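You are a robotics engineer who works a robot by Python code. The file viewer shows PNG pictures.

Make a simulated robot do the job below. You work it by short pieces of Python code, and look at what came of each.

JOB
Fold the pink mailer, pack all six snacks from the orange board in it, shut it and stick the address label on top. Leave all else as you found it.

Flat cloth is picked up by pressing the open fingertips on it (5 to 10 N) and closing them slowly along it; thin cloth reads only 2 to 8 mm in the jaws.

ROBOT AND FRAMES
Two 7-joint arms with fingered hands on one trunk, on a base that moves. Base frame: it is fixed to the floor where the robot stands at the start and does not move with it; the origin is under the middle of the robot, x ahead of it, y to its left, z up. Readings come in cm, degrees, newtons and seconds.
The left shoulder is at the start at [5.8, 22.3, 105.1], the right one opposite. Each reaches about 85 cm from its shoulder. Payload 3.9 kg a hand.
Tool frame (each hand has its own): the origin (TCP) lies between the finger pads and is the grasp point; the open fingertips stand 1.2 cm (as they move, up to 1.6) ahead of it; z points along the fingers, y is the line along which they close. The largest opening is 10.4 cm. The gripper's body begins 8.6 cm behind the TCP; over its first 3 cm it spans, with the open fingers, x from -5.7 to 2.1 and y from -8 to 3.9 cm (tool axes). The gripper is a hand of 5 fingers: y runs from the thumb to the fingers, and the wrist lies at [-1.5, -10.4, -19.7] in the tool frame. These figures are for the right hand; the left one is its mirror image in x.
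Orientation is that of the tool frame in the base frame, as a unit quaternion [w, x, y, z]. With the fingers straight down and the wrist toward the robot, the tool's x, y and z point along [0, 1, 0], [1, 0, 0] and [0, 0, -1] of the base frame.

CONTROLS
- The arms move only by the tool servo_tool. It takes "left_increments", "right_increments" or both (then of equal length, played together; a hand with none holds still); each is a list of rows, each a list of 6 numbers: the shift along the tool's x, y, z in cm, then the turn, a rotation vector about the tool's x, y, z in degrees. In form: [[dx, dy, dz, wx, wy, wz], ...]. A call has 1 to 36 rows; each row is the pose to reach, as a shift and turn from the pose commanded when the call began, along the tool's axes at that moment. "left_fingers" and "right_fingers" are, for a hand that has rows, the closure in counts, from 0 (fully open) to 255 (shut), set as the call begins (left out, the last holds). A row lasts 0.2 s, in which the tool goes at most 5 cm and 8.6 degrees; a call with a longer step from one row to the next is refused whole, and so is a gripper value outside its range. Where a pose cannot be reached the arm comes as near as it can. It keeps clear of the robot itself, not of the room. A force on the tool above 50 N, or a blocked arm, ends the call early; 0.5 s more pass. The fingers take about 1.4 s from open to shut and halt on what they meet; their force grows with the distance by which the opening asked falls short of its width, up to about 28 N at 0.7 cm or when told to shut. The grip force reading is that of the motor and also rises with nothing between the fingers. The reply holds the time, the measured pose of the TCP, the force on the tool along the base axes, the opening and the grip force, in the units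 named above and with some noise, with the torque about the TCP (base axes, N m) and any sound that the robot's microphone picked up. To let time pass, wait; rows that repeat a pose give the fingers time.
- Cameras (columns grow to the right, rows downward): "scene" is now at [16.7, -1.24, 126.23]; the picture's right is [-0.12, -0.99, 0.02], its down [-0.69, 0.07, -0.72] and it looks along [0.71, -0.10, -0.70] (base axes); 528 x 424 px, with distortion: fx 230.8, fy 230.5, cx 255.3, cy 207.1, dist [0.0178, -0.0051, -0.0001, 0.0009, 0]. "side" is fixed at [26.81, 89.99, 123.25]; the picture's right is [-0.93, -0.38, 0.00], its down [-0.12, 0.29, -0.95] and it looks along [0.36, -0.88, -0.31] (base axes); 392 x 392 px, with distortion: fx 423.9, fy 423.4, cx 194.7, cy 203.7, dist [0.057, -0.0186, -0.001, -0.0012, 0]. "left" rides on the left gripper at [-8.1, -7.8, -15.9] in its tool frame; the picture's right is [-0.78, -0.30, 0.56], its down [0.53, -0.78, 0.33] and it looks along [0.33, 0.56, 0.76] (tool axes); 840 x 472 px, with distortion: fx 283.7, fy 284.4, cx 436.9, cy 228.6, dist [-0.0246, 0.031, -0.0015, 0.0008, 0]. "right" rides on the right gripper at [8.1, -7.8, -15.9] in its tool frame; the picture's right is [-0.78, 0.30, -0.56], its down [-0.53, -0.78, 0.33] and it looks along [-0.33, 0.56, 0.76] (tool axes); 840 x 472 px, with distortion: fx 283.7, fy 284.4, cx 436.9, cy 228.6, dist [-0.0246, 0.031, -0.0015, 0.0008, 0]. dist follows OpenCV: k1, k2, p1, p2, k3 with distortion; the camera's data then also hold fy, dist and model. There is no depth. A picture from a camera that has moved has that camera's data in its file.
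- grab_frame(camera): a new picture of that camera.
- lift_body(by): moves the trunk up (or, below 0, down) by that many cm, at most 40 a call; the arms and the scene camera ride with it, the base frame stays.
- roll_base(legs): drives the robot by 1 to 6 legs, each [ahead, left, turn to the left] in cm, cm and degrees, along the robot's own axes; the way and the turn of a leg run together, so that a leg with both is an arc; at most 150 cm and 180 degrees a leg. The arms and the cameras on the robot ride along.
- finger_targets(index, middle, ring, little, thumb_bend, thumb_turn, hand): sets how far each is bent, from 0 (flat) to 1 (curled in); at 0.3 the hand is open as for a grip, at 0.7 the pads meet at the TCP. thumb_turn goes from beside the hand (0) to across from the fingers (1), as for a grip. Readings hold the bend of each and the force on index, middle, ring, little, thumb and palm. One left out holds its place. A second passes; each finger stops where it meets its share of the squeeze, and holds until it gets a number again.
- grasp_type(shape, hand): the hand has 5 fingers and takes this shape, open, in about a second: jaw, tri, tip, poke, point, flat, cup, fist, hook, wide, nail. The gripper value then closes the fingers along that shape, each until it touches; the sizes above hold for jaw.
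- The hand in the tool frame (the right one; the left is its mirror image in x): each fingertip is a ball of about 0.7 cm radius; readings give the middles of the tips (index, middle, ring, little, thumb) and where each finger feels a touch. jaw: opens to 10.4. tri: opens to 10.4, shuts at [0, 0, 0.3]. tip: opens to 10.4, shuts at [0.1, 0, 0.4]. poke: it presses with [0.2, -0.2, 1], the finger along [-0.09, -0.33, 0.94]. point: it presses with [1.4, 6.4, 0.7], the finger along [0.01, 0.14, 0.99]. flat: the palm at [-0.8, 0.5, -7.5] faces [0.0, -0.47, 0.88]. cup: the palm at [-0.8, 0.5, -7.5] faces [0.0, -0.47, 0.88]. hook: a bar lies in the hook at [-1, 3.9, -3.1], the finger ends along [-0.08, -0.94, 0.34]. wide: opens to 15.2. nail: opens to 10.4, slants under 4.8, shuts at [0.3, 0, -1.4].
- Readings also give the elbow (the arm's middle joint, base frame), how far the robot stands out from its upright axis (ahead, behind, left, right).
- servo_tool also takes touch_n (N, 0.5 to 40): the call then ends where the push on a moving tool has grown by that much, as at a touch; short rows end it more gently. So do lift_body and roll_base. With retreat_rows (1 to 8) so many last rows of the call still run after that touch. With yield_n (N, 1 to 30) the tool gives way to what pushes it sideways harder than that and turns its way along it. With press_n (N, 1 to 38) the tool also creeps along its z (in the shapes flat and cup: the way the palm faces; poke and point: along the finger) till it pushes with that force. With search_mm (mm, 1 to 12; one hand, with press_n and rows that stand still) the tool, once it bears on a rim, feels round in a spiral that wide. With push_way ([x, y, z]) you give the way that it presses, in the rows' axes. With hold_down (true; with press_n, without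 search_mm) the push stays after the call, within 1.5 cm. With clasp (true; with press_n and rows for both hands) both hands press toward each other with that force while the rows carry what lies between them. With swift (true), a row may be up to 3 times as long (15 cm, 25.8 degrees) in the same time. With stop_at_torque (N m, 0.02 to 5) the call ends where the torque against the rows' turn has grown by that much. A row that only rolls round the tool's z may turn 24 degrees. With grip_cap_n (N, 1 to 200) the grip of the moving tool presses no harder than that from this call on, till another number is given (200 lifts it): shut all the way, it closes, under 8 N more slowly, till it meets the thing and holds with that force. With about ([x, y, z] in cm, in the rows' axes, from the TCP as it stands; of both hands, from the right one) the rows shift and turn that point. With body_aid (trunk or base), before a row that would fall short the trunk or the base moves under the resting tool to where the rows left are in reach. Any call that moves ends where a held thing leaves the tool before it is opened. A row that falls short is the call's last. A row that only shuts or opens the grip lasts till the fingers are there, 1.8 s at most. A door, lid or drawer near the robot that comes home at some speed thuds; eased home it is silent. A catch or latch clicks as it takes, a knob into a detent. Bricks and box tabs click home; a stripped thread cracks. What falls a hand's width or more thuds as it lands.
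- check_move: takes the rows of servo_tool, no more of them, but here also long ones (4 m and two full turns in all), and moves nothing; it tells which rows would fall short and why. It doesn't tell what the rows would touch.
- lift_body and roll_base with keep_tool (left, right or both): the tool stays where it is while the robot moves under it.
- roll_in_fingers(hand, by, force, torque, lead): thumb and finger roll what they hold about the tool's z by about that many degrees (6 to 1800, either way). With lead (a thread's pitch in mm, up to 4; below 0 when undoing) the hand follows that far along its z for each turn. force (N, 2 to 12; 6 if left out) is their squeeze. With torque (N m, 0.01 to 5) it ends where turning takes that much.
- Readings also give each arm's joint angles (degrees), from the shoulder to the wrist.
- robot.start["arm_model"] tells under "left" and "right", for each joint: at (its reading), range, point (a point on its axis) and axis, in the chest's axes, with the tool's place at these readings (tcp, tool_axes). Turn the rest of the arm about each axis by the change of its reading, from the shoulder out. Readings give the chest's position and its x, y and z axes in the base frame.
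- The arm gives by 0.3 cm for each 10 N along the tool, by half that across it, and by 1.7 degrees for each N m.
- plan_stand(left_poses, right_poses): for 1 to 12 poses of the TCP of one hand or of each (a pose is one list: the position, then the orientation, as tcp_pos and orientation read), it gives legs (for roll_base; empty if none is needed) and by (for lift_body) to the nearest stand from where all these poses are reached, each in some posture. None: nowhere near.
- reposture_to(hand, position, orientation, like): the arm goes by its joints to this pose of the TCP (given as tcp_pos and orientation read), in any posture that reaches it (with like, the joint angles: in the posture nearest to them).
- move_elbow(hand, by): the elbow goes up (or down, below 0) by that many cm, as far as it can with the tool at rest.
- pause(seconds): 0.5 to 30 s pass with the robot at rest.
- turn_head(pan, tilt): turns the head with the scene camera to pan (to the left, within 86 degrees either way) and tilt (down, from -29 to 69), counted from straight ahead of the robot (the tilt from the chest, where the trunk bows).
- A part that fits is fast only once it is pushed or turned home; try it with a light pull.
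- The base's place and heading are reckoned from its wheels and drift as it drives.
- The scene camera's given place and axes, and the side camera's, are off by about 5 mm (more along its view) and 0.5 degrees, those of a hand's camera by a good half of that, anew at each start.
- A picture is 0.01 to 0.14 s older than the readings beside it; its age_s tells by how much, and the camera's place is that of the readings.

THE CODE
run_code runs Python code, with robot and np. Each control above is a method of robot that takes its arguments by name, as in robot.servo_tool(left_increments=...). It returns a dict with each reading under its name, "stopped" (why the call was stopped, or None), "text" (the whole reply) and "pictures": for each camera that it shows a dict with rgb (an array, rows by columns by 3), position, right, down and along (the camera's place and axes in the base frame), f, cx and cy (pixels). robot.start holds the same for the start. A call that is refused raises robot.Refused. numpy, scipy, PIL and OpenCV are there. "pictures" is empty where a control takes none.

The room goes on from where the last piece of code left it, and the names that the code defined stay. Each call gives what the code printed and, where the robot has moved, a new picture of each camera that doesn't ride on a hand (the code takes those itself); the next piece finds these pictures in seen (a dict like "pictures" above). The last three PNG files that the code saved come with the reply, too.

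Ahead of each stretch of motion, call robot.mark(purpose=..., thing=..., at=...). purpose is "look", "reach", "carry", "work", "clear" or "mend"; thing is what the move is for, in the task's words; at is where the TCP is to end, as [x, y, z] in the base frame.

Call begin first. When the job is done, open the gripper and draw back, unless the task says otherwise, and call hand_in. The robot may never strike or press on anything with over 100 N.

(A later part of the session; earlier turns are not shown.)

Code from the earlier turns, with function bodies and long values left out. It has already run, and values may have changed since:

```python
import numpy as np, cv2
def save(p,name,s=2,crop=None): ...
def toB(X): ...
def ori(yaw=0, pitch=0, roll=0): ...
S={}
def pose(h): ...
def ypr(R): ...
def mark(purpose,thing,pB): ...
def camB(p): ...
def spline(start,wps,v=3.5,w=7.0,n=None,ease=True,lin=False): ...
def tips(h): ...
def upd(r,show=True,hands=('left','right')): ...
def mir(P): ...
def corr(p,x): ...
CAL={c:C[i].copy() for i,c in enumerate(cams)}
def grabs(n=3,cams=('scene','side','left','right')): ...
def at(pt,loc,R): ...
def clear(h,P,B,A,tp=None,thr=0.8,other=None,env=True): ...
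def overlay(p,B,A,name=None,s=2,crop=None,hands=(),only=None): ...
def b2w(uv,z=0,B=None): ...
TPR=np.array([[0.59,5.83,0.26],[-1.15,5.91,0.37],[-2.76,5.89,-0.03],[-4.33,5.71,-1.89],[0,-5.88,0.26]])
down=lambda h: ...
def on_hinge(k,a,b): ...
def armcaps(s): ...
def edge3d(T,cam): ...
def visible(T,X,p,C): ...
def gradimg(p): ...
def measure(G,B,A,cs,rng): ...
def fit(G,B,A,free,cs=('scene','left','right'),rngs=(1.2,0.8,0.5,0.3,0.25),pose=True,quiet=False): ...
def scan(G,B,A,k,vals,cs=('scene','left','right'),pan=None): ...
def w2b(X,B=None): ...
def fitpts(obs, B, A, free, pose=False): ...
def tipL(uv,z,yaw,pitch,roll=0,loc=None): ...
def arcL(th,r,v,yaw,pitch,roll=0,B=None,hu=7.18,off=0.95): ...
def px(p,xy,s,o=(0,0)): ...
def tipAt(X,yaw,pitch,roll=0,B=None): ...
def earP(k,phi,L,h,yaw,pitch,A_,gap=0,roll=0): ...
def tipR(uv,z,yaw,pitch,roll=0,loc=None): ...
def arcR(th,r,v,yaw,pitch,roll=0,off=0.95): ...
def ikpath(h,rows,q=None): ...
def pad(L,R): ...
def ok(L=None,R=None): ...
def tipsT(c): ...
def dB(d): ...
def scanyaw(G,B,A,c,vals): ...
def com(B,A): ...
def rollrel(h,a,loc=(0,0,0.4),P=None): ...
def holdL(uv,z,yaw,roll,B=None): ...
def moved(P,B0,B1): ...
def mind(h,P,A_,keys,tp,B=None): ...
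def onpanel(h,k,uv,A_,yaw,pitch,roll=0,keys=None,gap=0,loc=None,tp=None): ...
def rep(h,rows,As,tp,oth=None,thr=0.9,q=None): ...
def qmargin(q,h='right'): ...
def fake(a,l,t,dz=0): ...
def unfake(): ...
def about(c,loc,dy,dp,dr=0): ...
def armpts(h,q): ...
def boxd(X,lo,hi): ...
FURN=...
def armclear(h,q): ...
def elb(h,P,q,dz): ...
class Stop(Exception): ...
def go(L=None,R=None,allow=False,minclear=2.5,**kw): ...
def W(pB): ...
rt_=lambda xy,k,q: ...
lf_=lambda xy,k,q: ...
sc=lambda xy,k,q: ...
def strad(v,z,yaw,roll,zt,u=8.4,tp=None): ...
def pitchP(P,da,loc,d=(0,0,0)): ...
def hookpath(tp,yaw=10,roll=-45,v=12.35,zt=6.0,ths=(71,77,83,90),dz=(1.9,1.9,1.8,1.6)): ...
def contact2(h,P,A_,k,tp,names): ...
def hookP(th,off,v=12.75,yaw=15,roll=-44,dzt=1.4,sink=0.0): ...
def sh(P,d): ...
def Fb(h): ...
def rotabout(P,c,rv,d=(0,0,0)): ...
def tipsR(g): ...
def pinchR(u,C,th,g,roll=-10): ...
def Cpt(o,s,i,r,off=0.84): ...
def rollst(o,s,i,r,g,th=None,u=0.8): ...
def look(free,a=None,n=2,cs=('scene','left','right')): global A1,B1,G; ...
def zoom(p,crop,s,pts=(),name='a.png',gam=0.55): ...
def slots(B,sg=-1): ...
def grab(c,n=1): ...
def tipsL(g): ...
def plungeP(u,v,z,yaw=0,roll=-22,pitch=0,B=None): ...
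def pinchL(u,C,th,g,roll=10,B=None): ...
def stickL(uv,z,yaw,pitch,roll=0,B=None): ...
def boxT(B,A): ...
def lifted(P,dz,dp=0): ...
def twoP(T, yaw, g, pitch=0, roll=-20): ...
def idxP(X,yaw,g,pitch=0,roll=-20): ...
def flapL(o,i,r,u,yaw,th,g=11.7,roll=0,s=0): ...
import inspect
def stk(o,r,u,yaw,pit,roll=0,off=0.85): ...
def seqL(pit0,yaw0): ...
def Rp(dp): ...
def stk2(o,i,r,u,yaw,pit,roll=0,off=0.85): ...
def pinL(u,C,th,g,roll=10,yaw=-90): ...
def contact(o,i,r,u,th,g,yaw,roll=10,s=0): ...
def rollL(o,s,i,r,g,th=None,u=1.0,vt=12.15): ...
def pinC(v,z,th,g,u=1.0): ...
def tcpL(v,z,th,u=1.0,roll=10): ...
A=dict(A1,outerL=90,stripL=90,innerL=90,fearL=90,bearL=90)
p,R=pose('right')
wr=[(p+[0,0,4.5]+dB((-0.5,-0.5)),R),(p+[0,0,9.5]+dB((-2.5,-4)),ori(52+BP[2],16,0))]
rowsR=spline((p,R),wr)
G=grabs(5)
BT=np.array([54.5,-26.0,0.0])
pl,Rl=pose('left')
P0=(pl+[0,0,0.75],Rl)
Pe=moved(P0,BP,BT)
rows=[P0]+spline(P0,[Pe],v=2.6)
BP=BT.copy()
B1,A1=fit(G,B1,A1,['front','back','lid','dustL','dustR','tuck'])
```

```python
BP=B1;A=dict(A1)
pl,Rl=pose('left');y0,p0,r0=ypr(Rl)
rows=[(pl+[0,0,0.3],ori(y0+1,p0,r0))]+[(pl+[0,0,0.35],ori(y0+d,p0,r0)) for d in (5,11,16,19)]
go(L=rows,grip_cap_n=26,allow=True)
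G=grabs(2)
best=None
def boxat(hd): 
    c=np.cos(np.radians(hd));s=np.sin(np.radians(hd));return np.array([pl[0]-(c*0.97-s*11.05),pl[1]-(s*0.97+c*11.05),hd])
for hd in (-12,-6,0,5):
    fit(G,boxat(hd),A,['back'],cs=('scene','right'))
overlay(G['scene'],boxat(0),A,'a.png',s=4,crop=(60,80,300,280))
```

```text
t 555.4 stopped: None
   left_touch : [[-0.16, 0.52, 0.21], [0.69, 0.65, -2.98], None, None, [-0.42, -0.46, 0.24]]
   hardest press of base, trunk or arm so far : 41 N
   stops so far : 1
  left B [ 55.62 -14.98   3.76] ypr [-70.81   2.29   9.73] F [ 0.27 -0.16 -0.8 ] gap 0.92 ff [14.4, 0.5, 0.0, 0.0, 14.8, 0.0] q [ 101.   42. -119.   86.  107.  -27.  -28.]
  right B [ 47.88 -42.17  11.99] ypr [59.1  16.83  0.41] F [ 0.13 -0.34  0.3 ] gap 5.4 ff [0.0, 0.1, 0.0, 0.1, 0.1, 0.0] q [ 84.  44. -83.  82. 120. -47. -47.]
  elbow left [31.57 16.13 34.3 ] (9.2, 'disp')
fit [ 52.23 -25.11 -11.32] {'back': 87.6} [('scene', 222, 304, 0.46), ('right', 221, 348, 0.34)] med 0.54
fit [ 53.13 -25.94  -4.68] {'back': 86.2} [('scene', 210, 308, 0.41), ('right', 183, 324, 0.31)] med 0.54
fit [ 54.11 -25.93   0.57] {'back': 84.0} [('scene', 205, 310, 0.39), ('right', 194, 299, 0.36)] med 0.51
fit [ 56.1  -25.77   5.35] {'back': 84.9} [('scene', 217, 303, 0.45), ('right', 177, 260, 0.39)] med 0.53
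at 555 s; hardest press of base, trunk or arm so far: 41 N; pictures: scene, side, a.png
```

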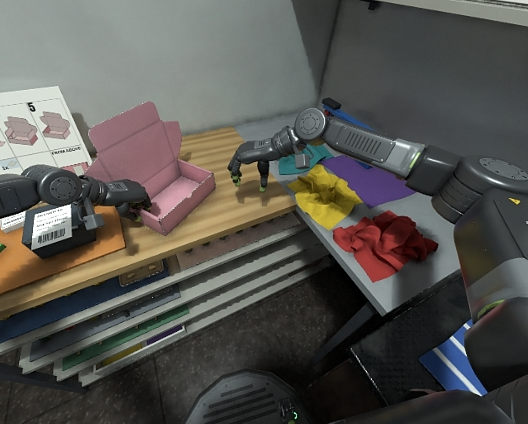

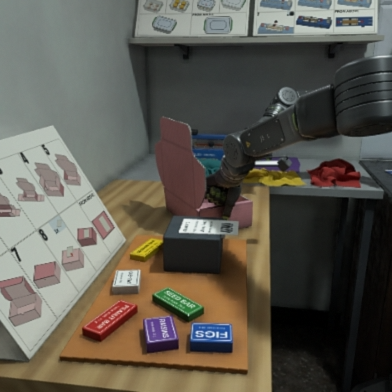

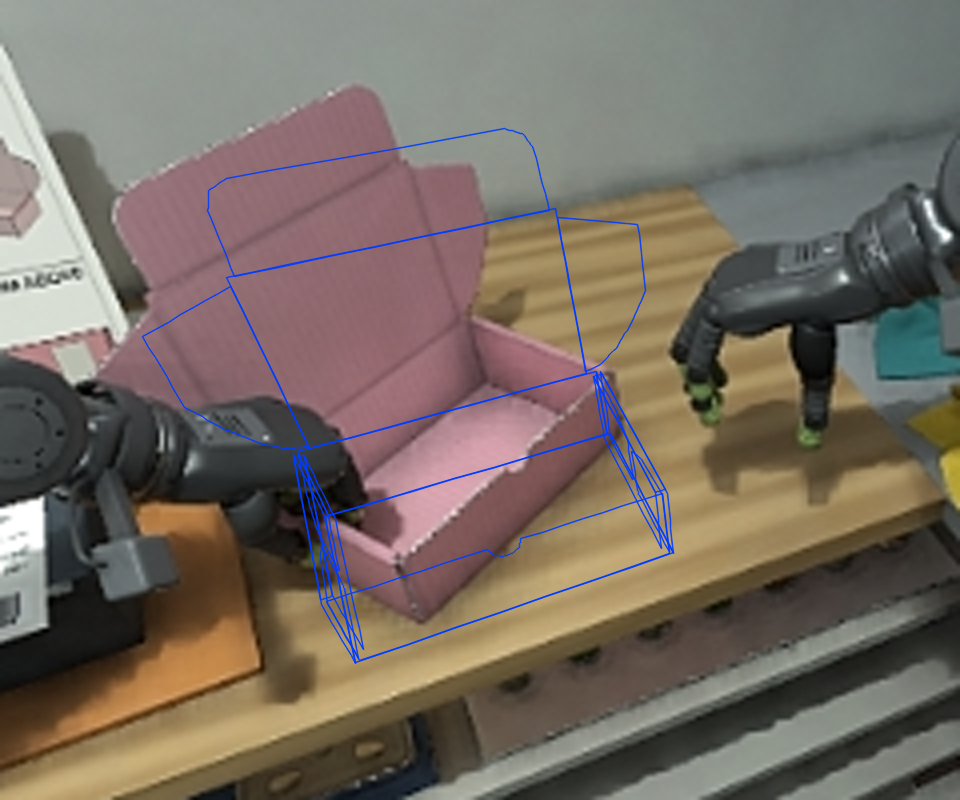

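```python
for hd in (24,30,36):
    B1,A1=fit(G,boxat(hd),A,['back'],cs=('scene','right'))
B1,A1=fit(G,boxat(30),A,['back','front','lid'],cs=('scene','right','left'))
overlay(G['scene'],B1,A1,'a.png',s=4,crop=(40,80,280,280));print(w2b(tips('left'),B1)[[0,4]],S['left_fingertips'],S['left_moment'])
print([b2w(c,0,B1) for c in ((7.4,11.5),(-7.4,11.5),(7.5,15.8))]);save(G['left'],'b.png',1.5)
```

```text
fit [ 60.   -25.25  27.11] {'back': 84.5} [('scene', 262, 305, 0.74), ('right', 162, 186, 0.74)] med 0.27
fit [ 60.5  -24.8   33.14] {'back': 85.8} [('scene', 331, 332, 0.98), ('right', 176, 179, 0.93)] med 0.14
fit [ 60.7  -24.67  33.96] {'back': 85.6} [('scene', 333, 334, 0.97), ('right', 169, 175, 0.93)] med 0.16
fit [ 60.44 -24.9   33.01] {'back': 94.2, 'front': 94.0, 'lid': -11.9} [('scene', 331, 338, 0.96), ('right', 171, 176, 0.92), ('left', 236, 294, 0.68)] med 0.18
[[ 1.14 10.07  3.56]
 [ 1.06 11.91  3.47]] [[-0.04, 0.89, 0.23], [0.95, -0.24, -5.82], [2.52, -0.4, -6.63], [3.66, -0.59, -6.94], [-0.56, -0.87, 0.16]] [0.02, 0.03, 0.01]
[array([ 60.38, -11.22,   0.  ]), array([ 47.97, -19.29,   0.  ]), array([58.12, -7.56,  0.  ])]
at 555 s; hardest press of base, trunk or arm so far: 41 N; pictures: a.png, b.png
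```

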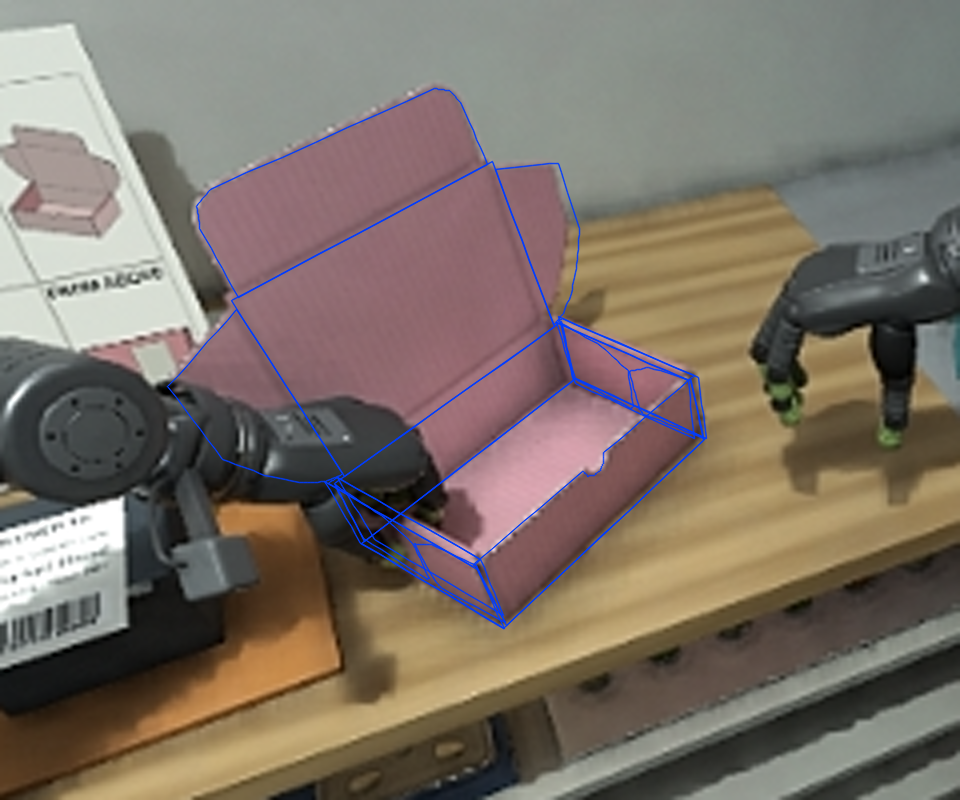

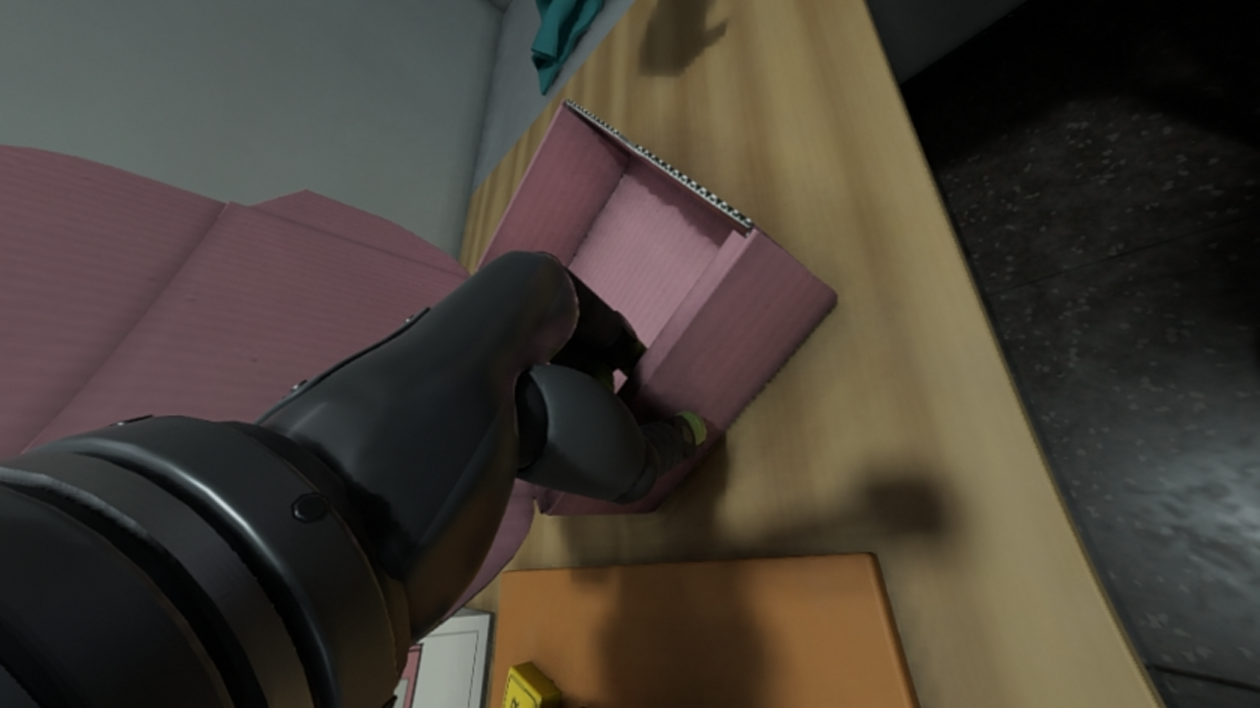

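```python
pl,Rl=pose('left');y0,p0,r0=ypr(Rl)
pe=pl+[0,-0.5,-0.05]
rows=spline((pl,Rl),[(pe,ori(y0-31,p0,r0))],w=4.5)
mark('mend','pink mailer, turned too far',pe)
go(L=rows,allow=True)
G=grabs(2);pl=pose('left')[0]
res=[]
for hd in (-24,-16,-8,0,8,16):
    B1,A1=fit(G,boxat(hd),A,['back'],cs=('scene','right'))
overlay(G['scene'],boxat(2),A,'a.png',s=4,crop=(60,80,300,280))
```

```text
t 557.5 stopped: None
   left_touch : [[-0.36, 0.47, 0.42], [0.82, 0.42, -3.01], None, None, [-0.35, -0.44, 0.29]]
   hardest press of base, trunk or arm so far : 41 N
   stops so far : 1
  left B [ 55.42 -15.34   3.53] ypr [-101.8     2.24    9.51] F [ 0.53  0.09 -0.6 ] gap 0.96 ff [14.9, 0.9, 0.1, 0.1, 15.6, 0.0] q [ 88.  38. -99.  68. 128. -54. -79.]
  right B [ 47.88 -42.16  11.96] ypr [59.1  16.83  0.41] F [-0.16  0.65  0.2 ] gap 5.4 ff [0.0, 0.0, 0.0, 0.0, 0.0, 0.0] q [ 84.  44. -83.  82. 120. -47. -47.]
  elbow left [32.61 13.68 29.32] (8.8, 'disp')
fit [ 50.1  -25.25 -23.85] {'back': 85.2} [('scene', 239, 308, 0.51), ('right', 306, 385, 0.52)] med 0.42
fit [ 51.52 -25.85 -15.87] {'back': 87.2} [('scene', 227, 294, 0.5), ('right', 279, 362, 0.54)] med 0.45
fit [ 53.65 -26.46  -3.63] {'back': 85.3} [('scene', 276, 298, 0.81), ('right', 280, 313, 0.72)] med 0.3
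fit [ 54.21 -26.54   0.3 ] {'back': 86.1} [('scene', 293, 293, 0.99), ('right', 293, 295, 0.9)] med 0.14
fit [ 54.69 -26.7    3.44] {'back': 86.1} [('scene', 291, 292, 0.96), ('right', 236, 270, 0.74)] med 0.21
fit [ 57.22 -26.42  17.51] {'back': 87.9} [('scene', 233, 306, 0.49), ('right', 161, 202, 0.53)] med 0.49
at 557 s; hardest press of base, trunk or arm so far: 41 N; pictures: scene, side, a.png
```

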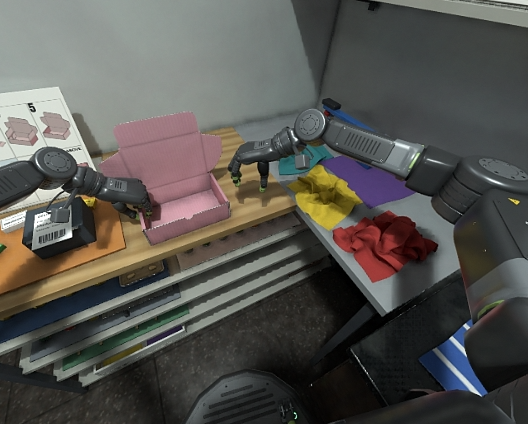

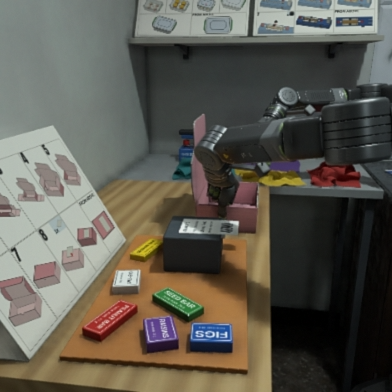

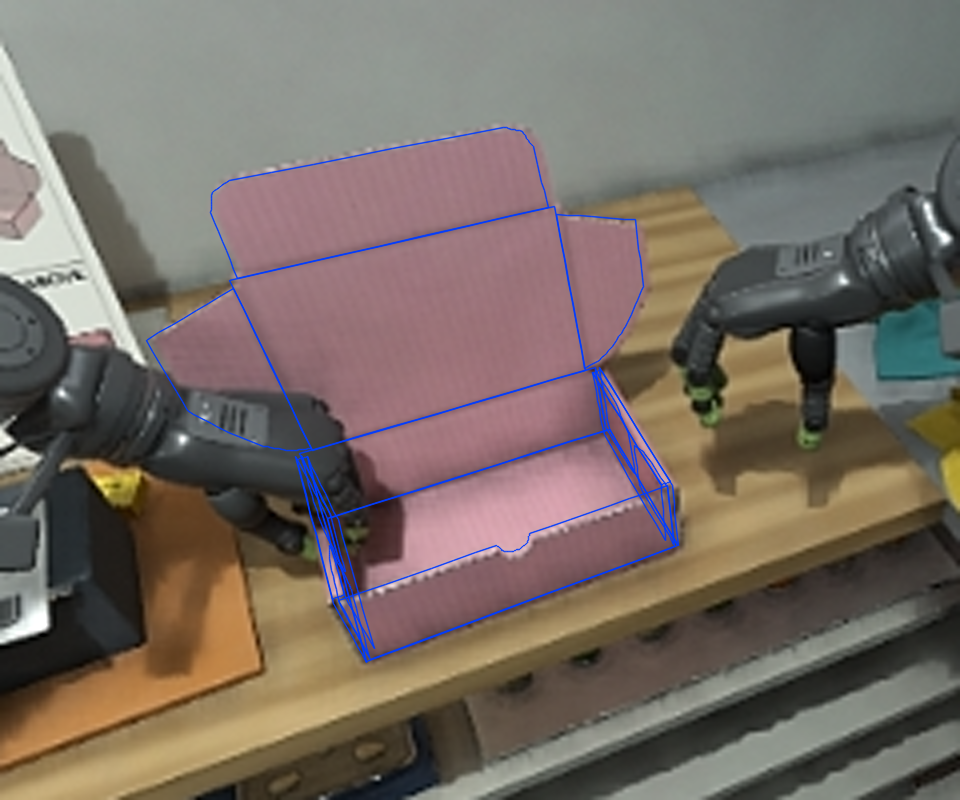

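```python
BP,A=fit(G,[54.21,-26.54,0.3],A,['back','front'],cs=('scene','right'))
pl,Rl=pose('left');y0,p0,r0=ypr(Rl)
wl=[(pl+[-0.4,0,4.0],ori(y0+4,p0,r0)),(pl+[-2.5,1.0,9.5],ori(y0+20,p0+2,6)),(np.array([46,-8,19.]),ori(-45,8,0))]
rowsL=[(pl,Rl),(pl+[0,0,0.1],Rl)]+spline((pl,Rl),wl)
p,R=pose('right')
rowsR=spline((p,R),[(np.array([36,-52,16.]),ori(22,10,0))])
for P in rowsL: print(P[0].round(1),clear('left',P,BP,A,tp=tipsL(5.5),thr=1.2))
print([armclear('right',x[0]) for x in ikpath('right',rowsR)])
mark('clear','pink mailer',wl[-1][0])
go(L=rowsL,R=rowsR,lf=150,grip_cap_n=200)
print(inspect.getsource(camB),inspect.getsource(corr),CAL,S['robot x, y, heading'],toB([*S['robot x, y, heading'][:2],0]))
```

```text
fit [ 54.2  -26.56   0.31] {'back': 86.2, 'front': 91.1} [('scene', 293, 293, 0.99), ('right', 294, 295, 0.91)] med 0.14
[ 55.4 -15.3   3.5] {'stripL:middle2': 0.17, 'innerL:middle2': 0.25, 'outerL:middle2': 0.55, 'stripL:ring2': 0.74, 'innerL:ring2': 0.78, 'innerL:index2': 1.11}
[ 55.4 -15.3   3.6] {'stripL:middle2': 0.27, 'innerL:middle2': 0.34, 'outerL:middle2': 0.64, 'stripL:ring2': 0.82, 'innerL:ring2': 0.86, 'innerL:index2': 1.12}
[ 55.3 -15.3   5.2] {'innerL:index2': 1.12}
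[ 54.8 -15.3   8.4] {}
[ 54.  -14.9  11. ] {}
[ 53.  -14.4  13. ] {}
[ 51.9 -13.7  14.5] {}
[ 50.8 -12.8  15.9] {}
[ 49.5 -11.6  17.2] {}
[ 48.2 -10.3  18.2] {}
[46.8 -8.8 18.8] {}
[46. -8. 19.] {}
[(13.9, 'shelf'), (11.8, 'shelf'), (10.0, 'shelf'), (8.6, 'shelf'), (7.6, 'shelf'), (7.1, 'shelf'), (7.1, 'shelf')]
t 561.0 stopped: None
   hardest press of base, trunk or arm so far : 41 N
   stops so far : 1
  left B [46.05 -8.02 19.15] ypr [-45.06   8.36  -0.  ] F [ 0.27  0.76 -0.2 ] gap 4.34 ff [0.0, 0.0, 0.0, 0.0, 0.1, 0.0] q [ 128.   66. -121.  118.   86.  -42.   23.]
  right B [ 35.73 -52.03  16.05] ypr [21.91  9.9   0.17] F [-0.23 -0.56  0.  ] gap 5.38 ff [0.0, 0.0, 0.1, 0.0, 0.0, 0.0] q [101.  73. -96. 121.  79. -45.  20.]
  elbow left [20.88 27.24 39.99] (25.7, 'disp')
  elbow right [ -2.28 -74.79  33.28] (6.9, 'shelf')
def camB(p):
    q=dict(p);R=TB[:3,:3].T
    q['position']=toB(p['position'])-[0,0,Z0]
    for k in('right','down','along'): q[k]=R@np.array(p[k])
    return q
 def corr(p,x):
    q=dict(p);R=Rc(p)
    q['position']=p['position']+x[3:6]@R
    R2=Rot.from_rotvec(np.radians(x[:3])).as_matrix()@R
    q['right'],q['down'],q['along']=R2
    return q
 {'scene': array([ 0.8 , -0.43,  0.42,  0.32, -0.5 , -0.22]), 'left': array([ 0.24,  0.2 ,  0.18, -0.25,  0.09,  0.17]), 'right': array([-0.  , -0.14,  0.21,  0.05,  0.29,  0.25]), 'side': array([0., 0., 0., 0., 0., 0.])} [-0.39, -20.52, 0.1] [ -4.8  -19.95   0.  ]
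at 561 s; hardest press of base, trunk or arm so far: 41 N; pictures: scene, side
```

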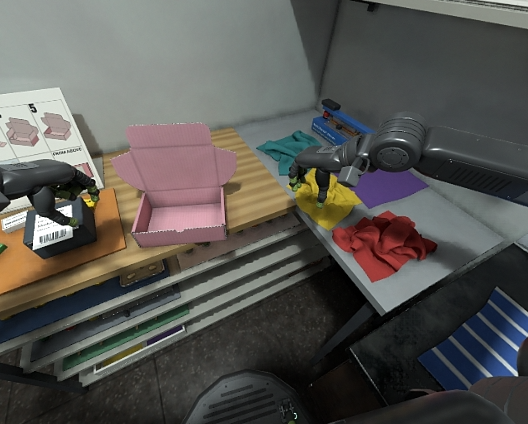

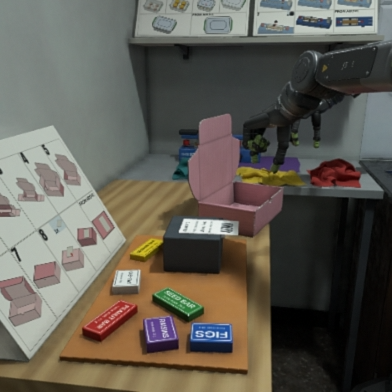

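```python
G=grabs(3)
B1,A1=fit(G,[51.3,-25.6,-16],A,['front','back','lid','dustL','dustR'])
B1,A1=fit(G,B1,A1,['front','back','lid','dustL','dustR'])
overlay(G['scene'],B1,A1,'a.png',s=4,crop=(60,80,300,280));save(G['left'],'b.png',1.5);save(G['right'],'c.png',1.5)
print([b2w(c,0,B1).round(1) for c in ((7.4,11.5),(-7.4,11.5),(-7.4,-11.5),(7.4,-11.5))],FURN)
```

```text
fit [ 50.86 -25.63 -18.1 ] {'front': 91.7, 'back': 85.4, 'lid': 1.7, 'dustL': 4.6, 'dustR': 4.1} [('scene', 376, 379, 0.99), ('left', 335, 335, 0.95), ('right', 301, 320, 0.83)] med 0.16
fit [ 50.84 -25.65 -18.23] {'front': 91.4, 'back': 85.3, 'lid': 1.9, 'dustL': 3.1, 'dustR': 4.1} [('scene', 376, 379, 0.99), ('left', 337, 337, 0.96), ('right', 294, 321, 0.83)] med 0.16
[array([ 61.5, -17. ,   0. ]), array([ 47.4, -12.4,   0. ]), array([ 40.2, -34.3,   0. ]), array([ 54.3, -38.9,   0. ])] {'grey': ((6.5, -101, -3), (98, -59, 2)), 'bench': ((43.9, -59.4, -4), (98, 60, -0.15)), 'shelf': ((0, -120, 44), (98, -84, 48)), 'disp': ((50, -2.6, 0), (65.5, 9.8, 8.6)), 'poster': ((76.7, -5.5, 0), (92, 45, 27))}
at 561 s; hardest press of base, trunk or arm so far: 41 N; pictures: a.png, b.png, c.png
```

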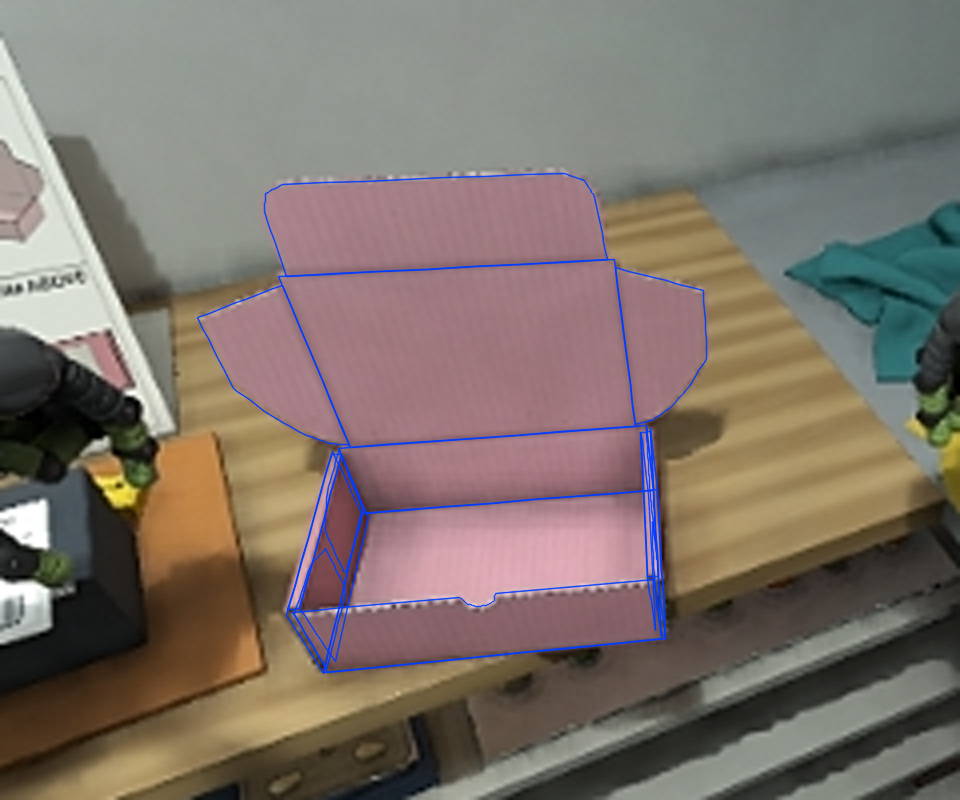

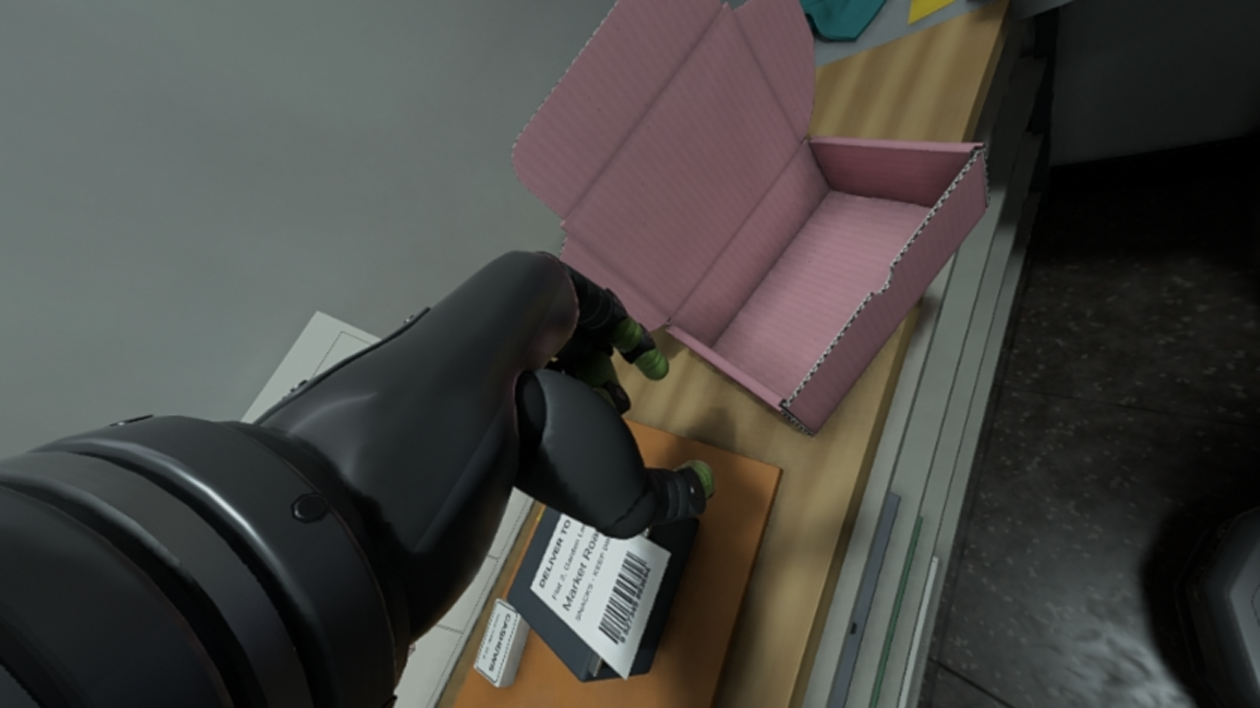

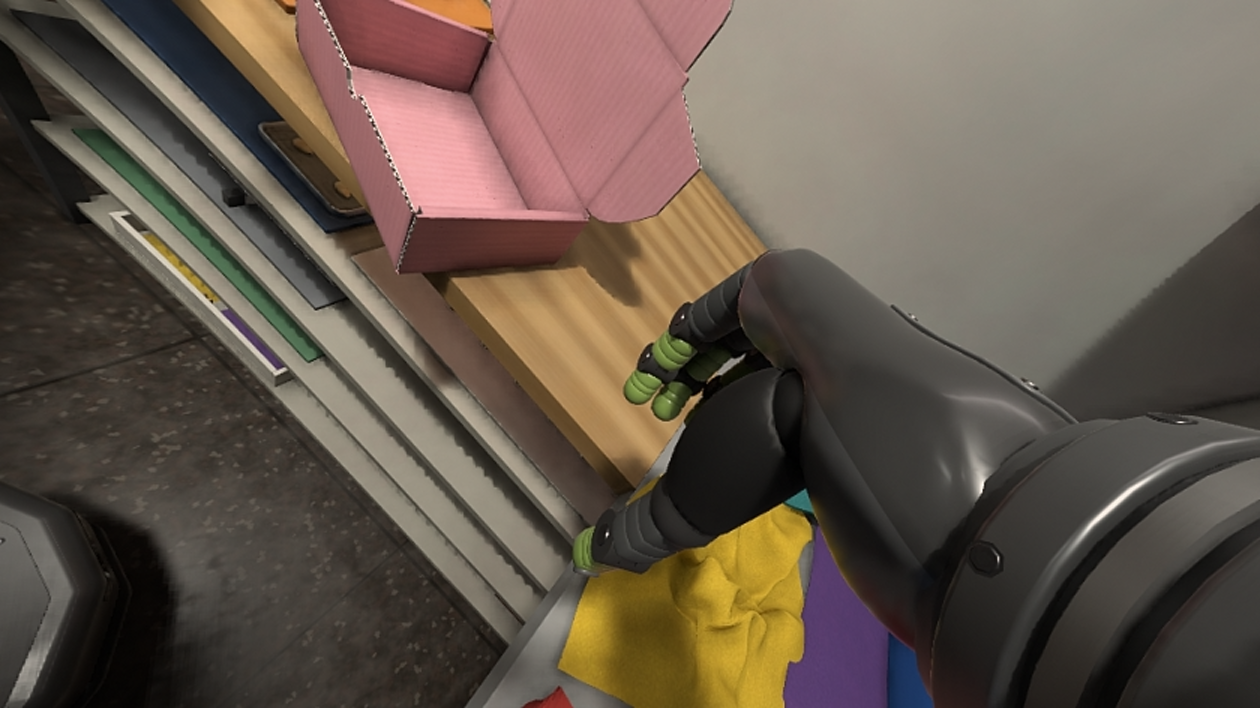

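```python
BP=B1;A=dict(A1,lid=0.5,back=86.2,dustL=3,dustR=0)
def pushsim(B,v0,dirn,Lp,c,mu):
    B=np.array(B,float);rot=lambda t:np.array([[np.cos(t),-np.sin(t)],[np.sin(t),np.cos(t)]])
    th=np.radians(B[2]);cf=np.array([2.0,0]);C=B[:2]+rot(th)@cf;r=np.array([-7.43,v0])-cf;d=np.array([np.cos(np.radians(dirn)),np.sin(np.radians(dirn))])*0.02
    for k in range(int(Lp/0.02)):
        vp=rot(-th)@d;t=np.array([-r[1],r[0]]);M=np.eye(2)+np.outer(t,t)/c**2;f=np.linalg.solve(M,vp)
        if abs(f[1])>mu*f[0]:
            f=np.array([1,mu*np.sign(f[1])]);f*=vp[0]/(M@f)[0];r[1]+=vp[1]-(M@f)[1]
        C+=rot(th)@f;th+=t@f/c**2
    return np.r_[C-rot(th)@cf,np.degrees(th),r[1]].round(1)
for dirn,Lp in ((-20,7),(-28,7),(-35,7.5)):
    print(dirn,[pushsim(BP,-9,dirn,Lp,c,mu).tolist() for c in (9,13) for mu in (0.33,1)])
```

```text
-20 [[55.1, -25.7, -0.8, -8.7], [55.2, -25.5, -1.6, -9.0], [55.9, -26.1, -6.2, -9.0], [55.9, -26.1, -6.2, -9.0]]
-28 [[54.6, -26.2, 0.2, -9.0], [54.6, -26.1, 0.1, -9.0], [55.3, -26.8, -4.9, -9.0], [55.3, -26.8, -4.9, -9.0]]
-35 [[54.1, -26.8, 2.7, -9.0], [54.1, -26.8, 2.7, -9.0], [55.0, -27.6, -3.0, -9.0], [55.0, -27.6, -3.0, -9.0]]
at 561 s; hardest press of base, trunk or arm so far: 41 N; pictures: none, as the robot has not moved
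```

```python
Rr=ori(0,15,0)
c0=b2w((-8.15,-9.3),2.6);d=np.array([np.cos(np.radians(-30)),np.sin(np.radians(-30)),0])
Pa=at(c0-1.5*d,TPR[2],Rr);Pb=at(c0,TPR[2],Rr);Pc=at(c0+7.3*d,TPR[2],Rr)
Pup=(Pa[0]+[-1.0,-5,5.5],ori(6,13,0))
Pend=(np.array([33,-52,15.]),ori(15,8,0))
r1=spline(pose('right'),[Pup,Pa])
r2=spline(Pa,[Pc],v=1.5)
r3=spline(Pc,[(Pc[0]+[-2.5,-1.2,1.0],Rr),(Pc[0]+[-5,-7,7],ori(6,12,0)),Pend])
for P in r1: print(P[0].round(1),clear('right',P,BP,A,tp=TPR,thr=1.5))
BT=np.array([54.9,-26.7,-1.0])
for P in r2[-1:]+r3: print(P[0].round(1),clear('right',P,BT,A,tp=TPR,thr=1.5))
mark('mend','pink mailer, pushed square onto the bench',Pc[0])
go(R=r1+r2+r3,rf=0)
G=grabs(3)
for hd in (-8,-2,4): B1,A1=fit(G,[54.9,-26.7,hd],A,['back'])
overlay(G['scene'],BT,A,'a.png',s=4,crop=(60,80,300,280))
```

```text
[ 35.2 -50.6  15.7] {}
[ 34.3 -47.6  14.7] {}
[ 33.5 -44.7  13.6] {}
[ 32.9 -41.9  12.2] {}
[ 32.5 -39.1  10.6] {}
[ 32.3 -36.4   8.8] {}
[ 32.2 -33.8   6.9] {}
[ 32.4 -31.4   4.7] {'outerR:ring2': 1.28, 'front:ring2': 1.46}
[ 32.9 -29.4   2.3] {}
[ 33.2 -28.4   1. ] {}
[ 40.8 -32.8   1. ] {'front:middle2': 0.03, 'front:ring2': 0.14, 'front:index2': 0.18, 'front:little2': 0.79, 'outerR:little2': 0.92, 'fearR:little2': 0.98, 'front:middle1': 1.11}
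[ 39.4 -33.4   1.5] {'front:middle2': 1.49}
[ 37.5 -35.2   3.3] {}
[ 36.6 -37.3   5.6] {}
[ 35.9 -39.6   7.9] {}
[ 35.1 -42.1   9.7] {}
[ 34.4 -44.8  11.5] {}
[ 33.8 -47.6  13. ] {}
[ 33.2 -50.5  14.4] {}
[ 33. -52.  15.] {}
t 566.7 stopped: None
   hardest press of base, trunk or arm so far : 41 N
   stops so far : 1
  left B [46.04 -8.02 19.15] ypr [-45.06   8.36  -0.  ] F [0.48 0.3  0.9 ] gap 4.34 ff [0.1, 0.1, 0.0, 0.1, 0.0, 0.1] q [ 128.   66. -121.  118.   86.  -42.   23.]
  right B [ 32.99 -51.95  15.06] ypr [14.95  8.09 -0.05] F [ 0.12 -0.85 -0.3 ] gap 9.63 ff [0.1, 0.0, 0.0, 0.0, 0.1, 0.0] q [102.  76. -97. 128.  70. -50.  34.]
  elbow right [ -3.76 -74.74  33.22] (7.2, 'shelf')
fit [ 54.97 -27.2   -2.68] {'back': 86.3} [('scene', 347, 348, 0.98), ('left', 328, 338, 0.9), ('right', 217, 226, 0.85)] med 0.17
fit [ 54.95 -27.22  -1.48] {'back': 86.5} [('scene', 346, 347, 0.98), ('left', 339, 339, 0.97), ('right', 210, 221, 0.84)] med 0.14
fit [ 54.96 -27.24  -0.66] {'back': 86.7} [('scene', 349, 350, 0.98), ('left', 340, 340, 0.95), ('right', 212, 220, 0.83)] med 0.16
at 573 s; hardest press of base, trunk or arm so far: 41 N; pictures: scene, side, a.png
```

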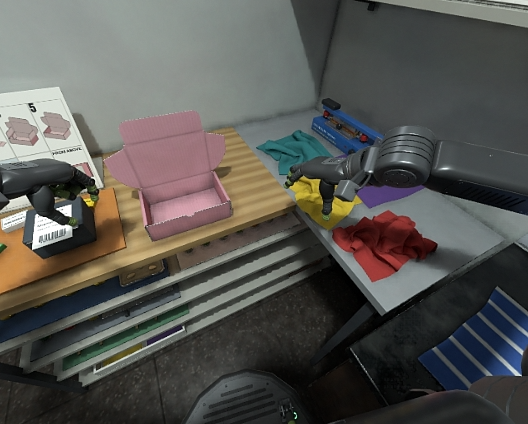

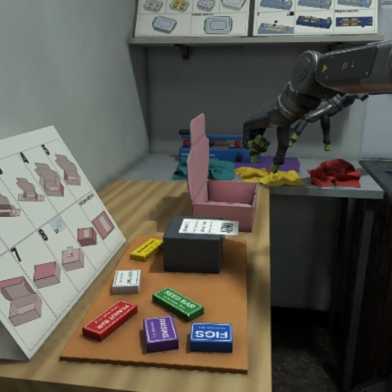

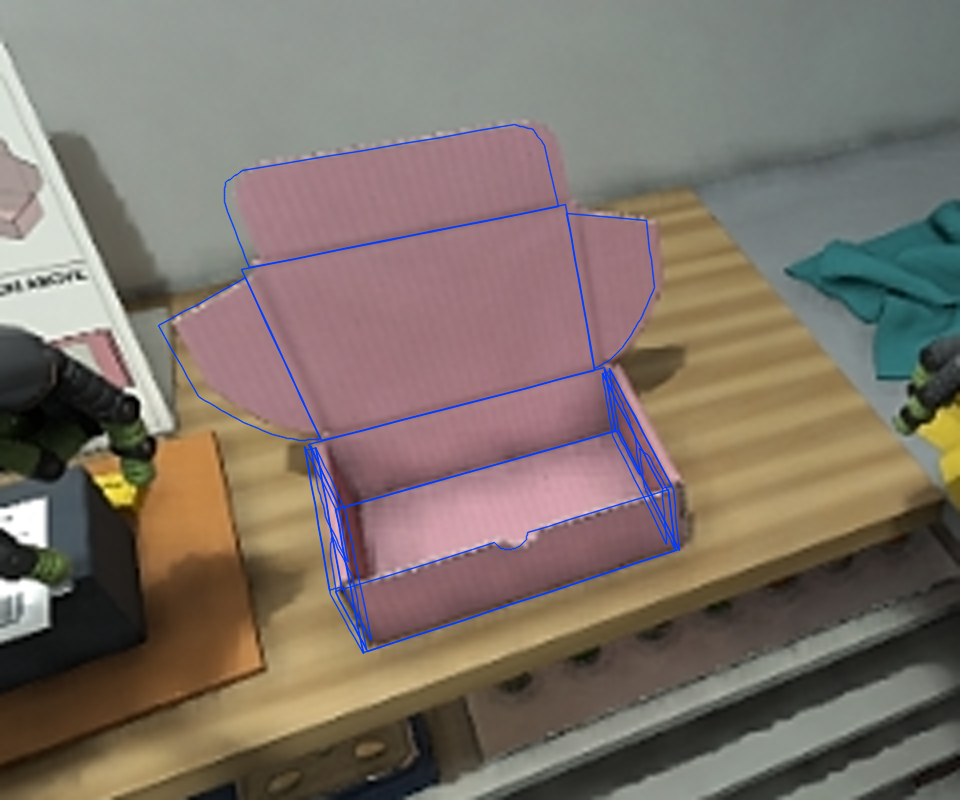

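```python
BP=np.array([54.95,-27.22,-1.3]);A=dict(A,back=86.5)
robot.mark(purpose='reach',thing='snacks on the orange board',at=W([51,2.6,19]))
upd(robot.roll_base(legs=[[8.8,1.0,12.4]]))
upd(robot.turn_head(pan=12,tilt=46),False)
print(S['robot x, y, heading'],toB([*S['robot x, y, heading'][:2],0]))
look(['back','front','lid'])
save(G['scene'],'a.png',2.4);save(G['left'],'b.png',1.5);save(G['side'],'c.png',5,(50,200,290,380))
```

```text
t 574.9 stopped: None
   hardest press of base, trunk or arm so far : 41 N
   stops so far : 1
  left B [51.36  2.43 19.05] ypr [-32.78   8.24  -0.01] F [-0.1   0.02  0.  ] gap 4.34 ff [0.0, 0.0, 0.0, 0.0, 0.0, 0.1] q [ 128.   66. -121.  118.   86.  -42.   23.]
  right B [ 47.77 -43.3   14.95] ypr [27.22  8.   -0.3 ] F [0.02 0.1  0.5 ] gap 9.63 ff [0.0, 0.0, 0.1, 0.0, 0.0, 0.0] q [102.  76. -97. 128.  69. -50.  34.]
[8.81, -18.7, 12.5] [  4.57 -20.16   0.  ]
fit [ 55.06 -27.51  -1.3 ] {'back': 87.6, 'front': 91.5, 'lid': -1.1} [('scene', 355, 356, 0.97), ('left', 283, 304, 0.83), ('right', 318, 319, 0.97)] med 0.2
L [[-2.0, 28.42, 19.13], [-6.91, 31.33, 18.33]] [0.0, 0.0, 0.0, 0.1, 0.0, 0.0] [ 1.71 -0.13  0.6 ]
R [[-2.11, -12.6, 15.47], [-1.34, -14.11, 15.39], [-12.06, -18.76, 13.99]] [0.0, 0.0, 0.1, 0.1, 0.1, 0.0] [ 0.98 -0.19 -0.1 ] [[0.64, 5.9, 0.32], [-1.06, 5.84, 0.4], [-2.73, 5.88, -0.03], [-4.31, 5.75, -1.89], [-0.02, -5.88, 0.16]]
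at 581 s; hardest press of base, trunk or arm so far: 41 N; pictures: scene, side, a.png, b.png, c.png
```

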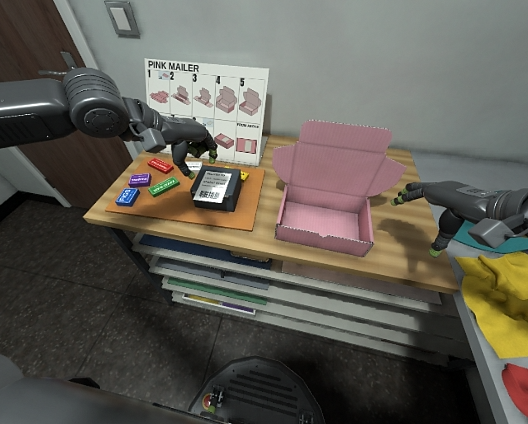

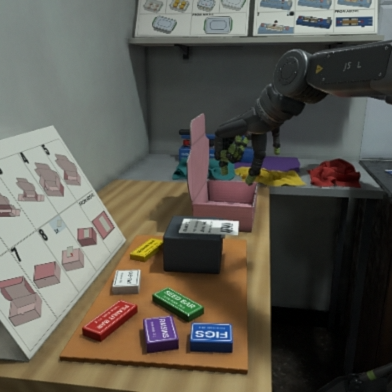

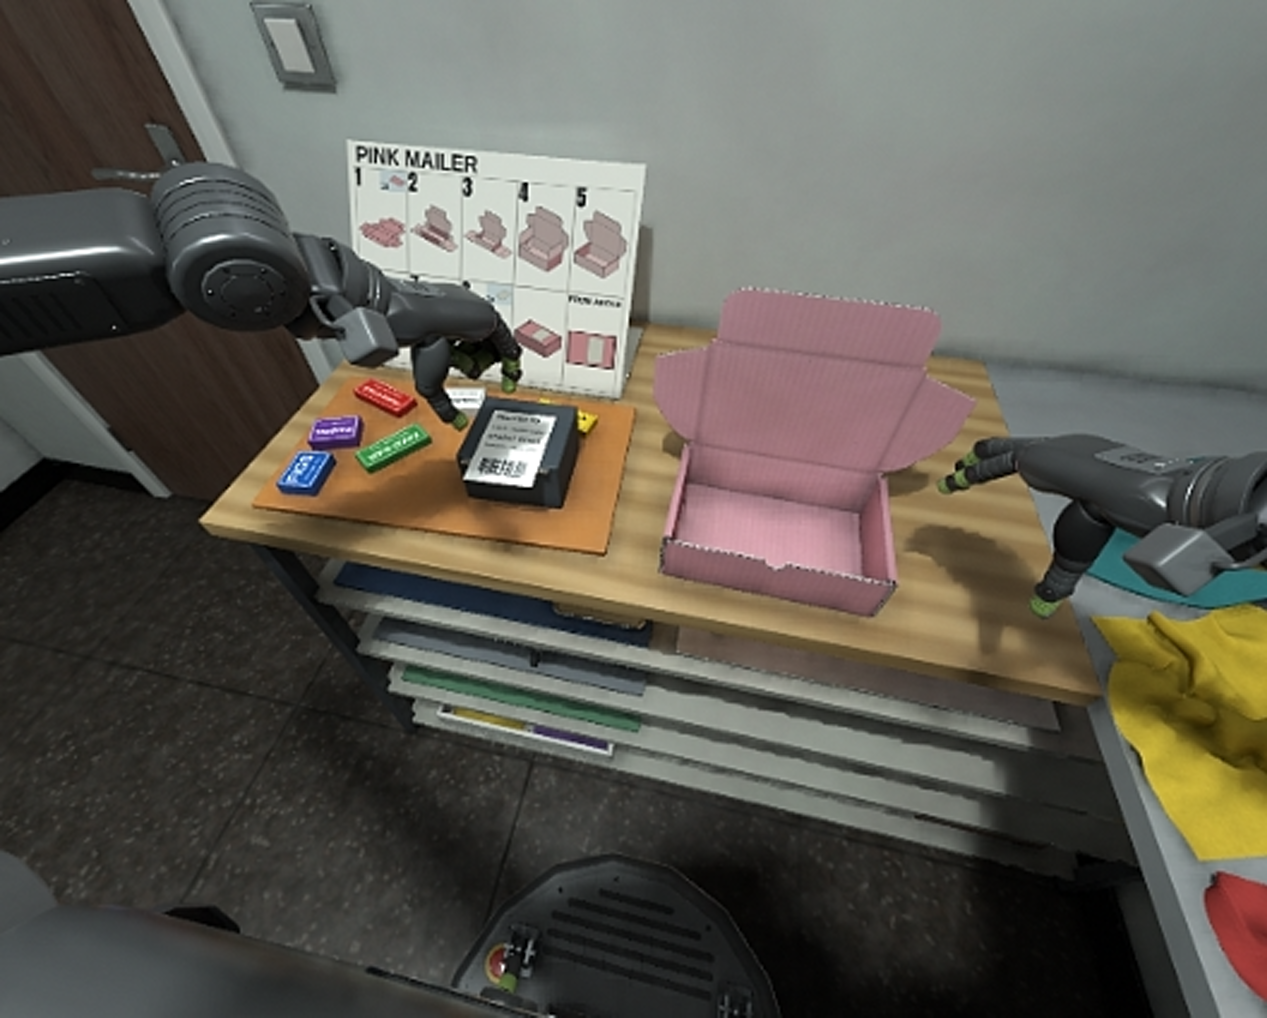

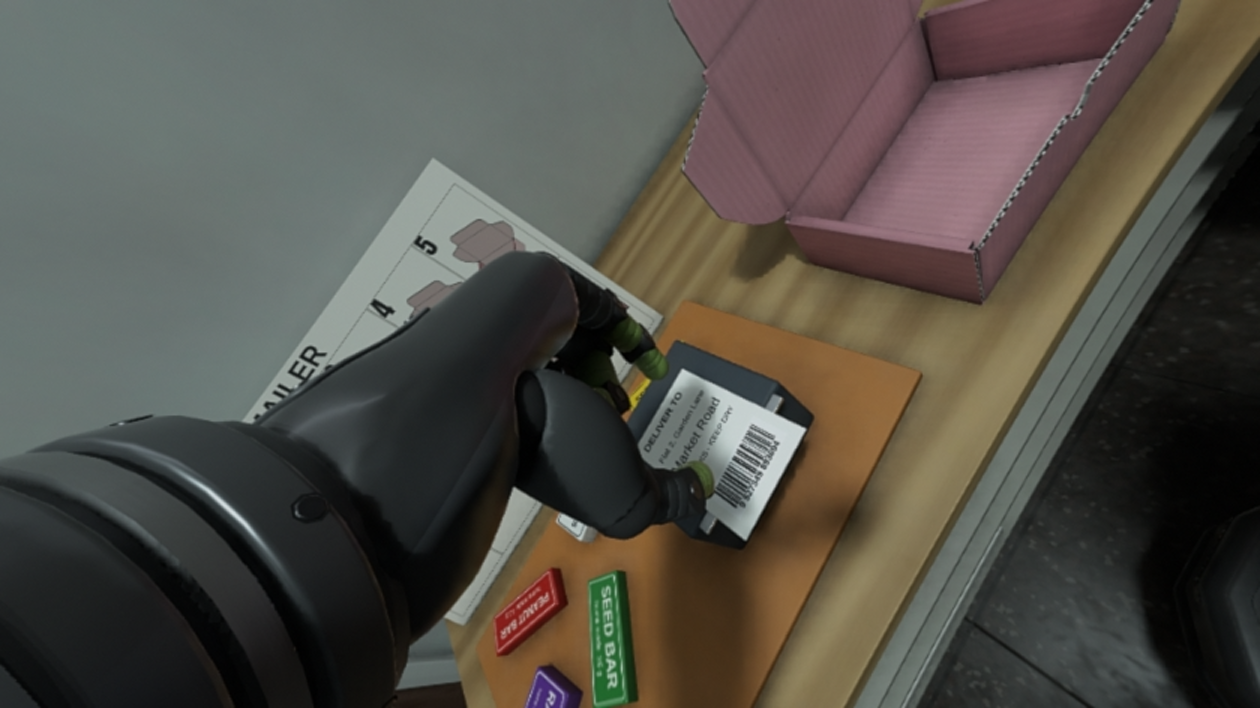

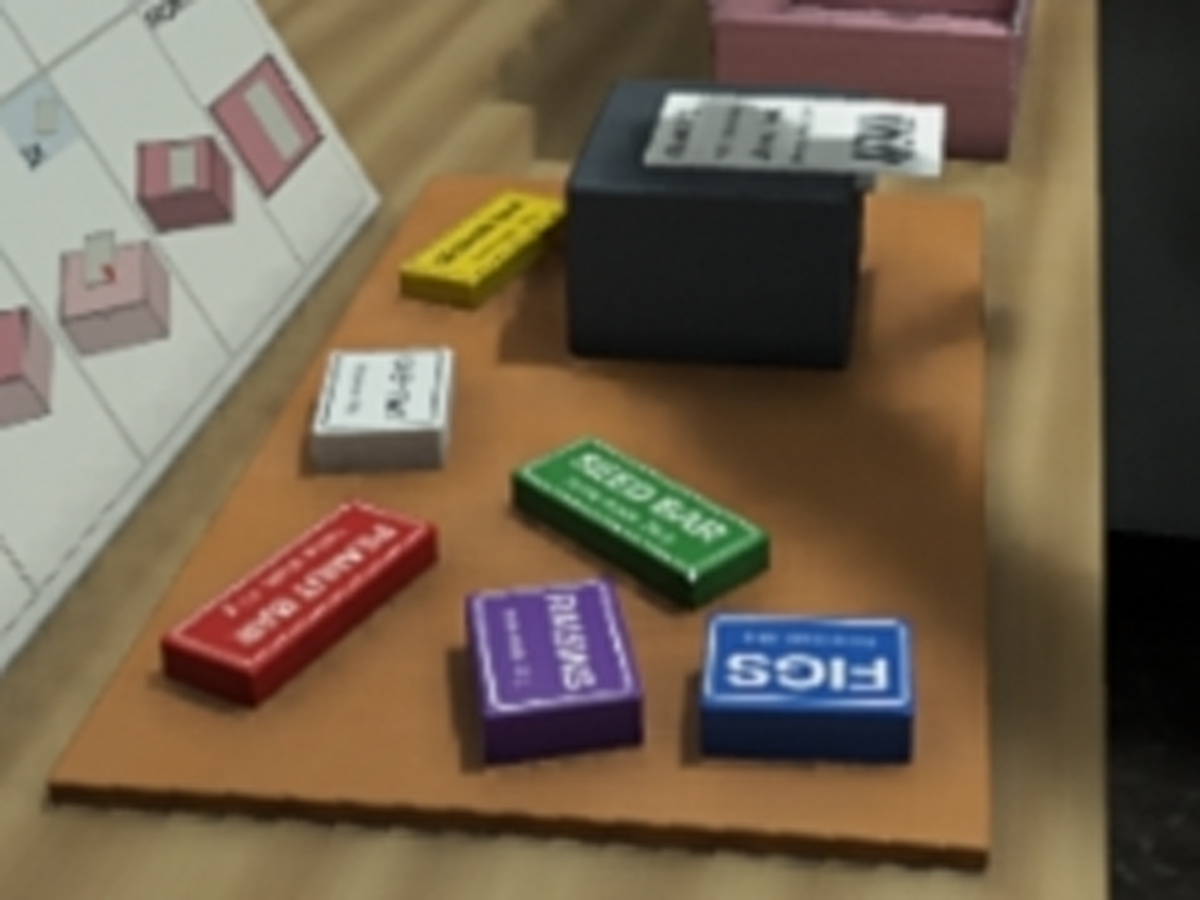

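```python
BP=B1;A=dict(A1,back=86.8,lid=0)
G=grabs(6);GS=G
save(G['scene'],'a.png',8,(100,145,270,235));save(G['left'],'b.png',6,(300,320,460,472))
```

```text
at 594 s; hardest press of base, trunk or arm so far: 41 N; pictures: a.png, b.png
```

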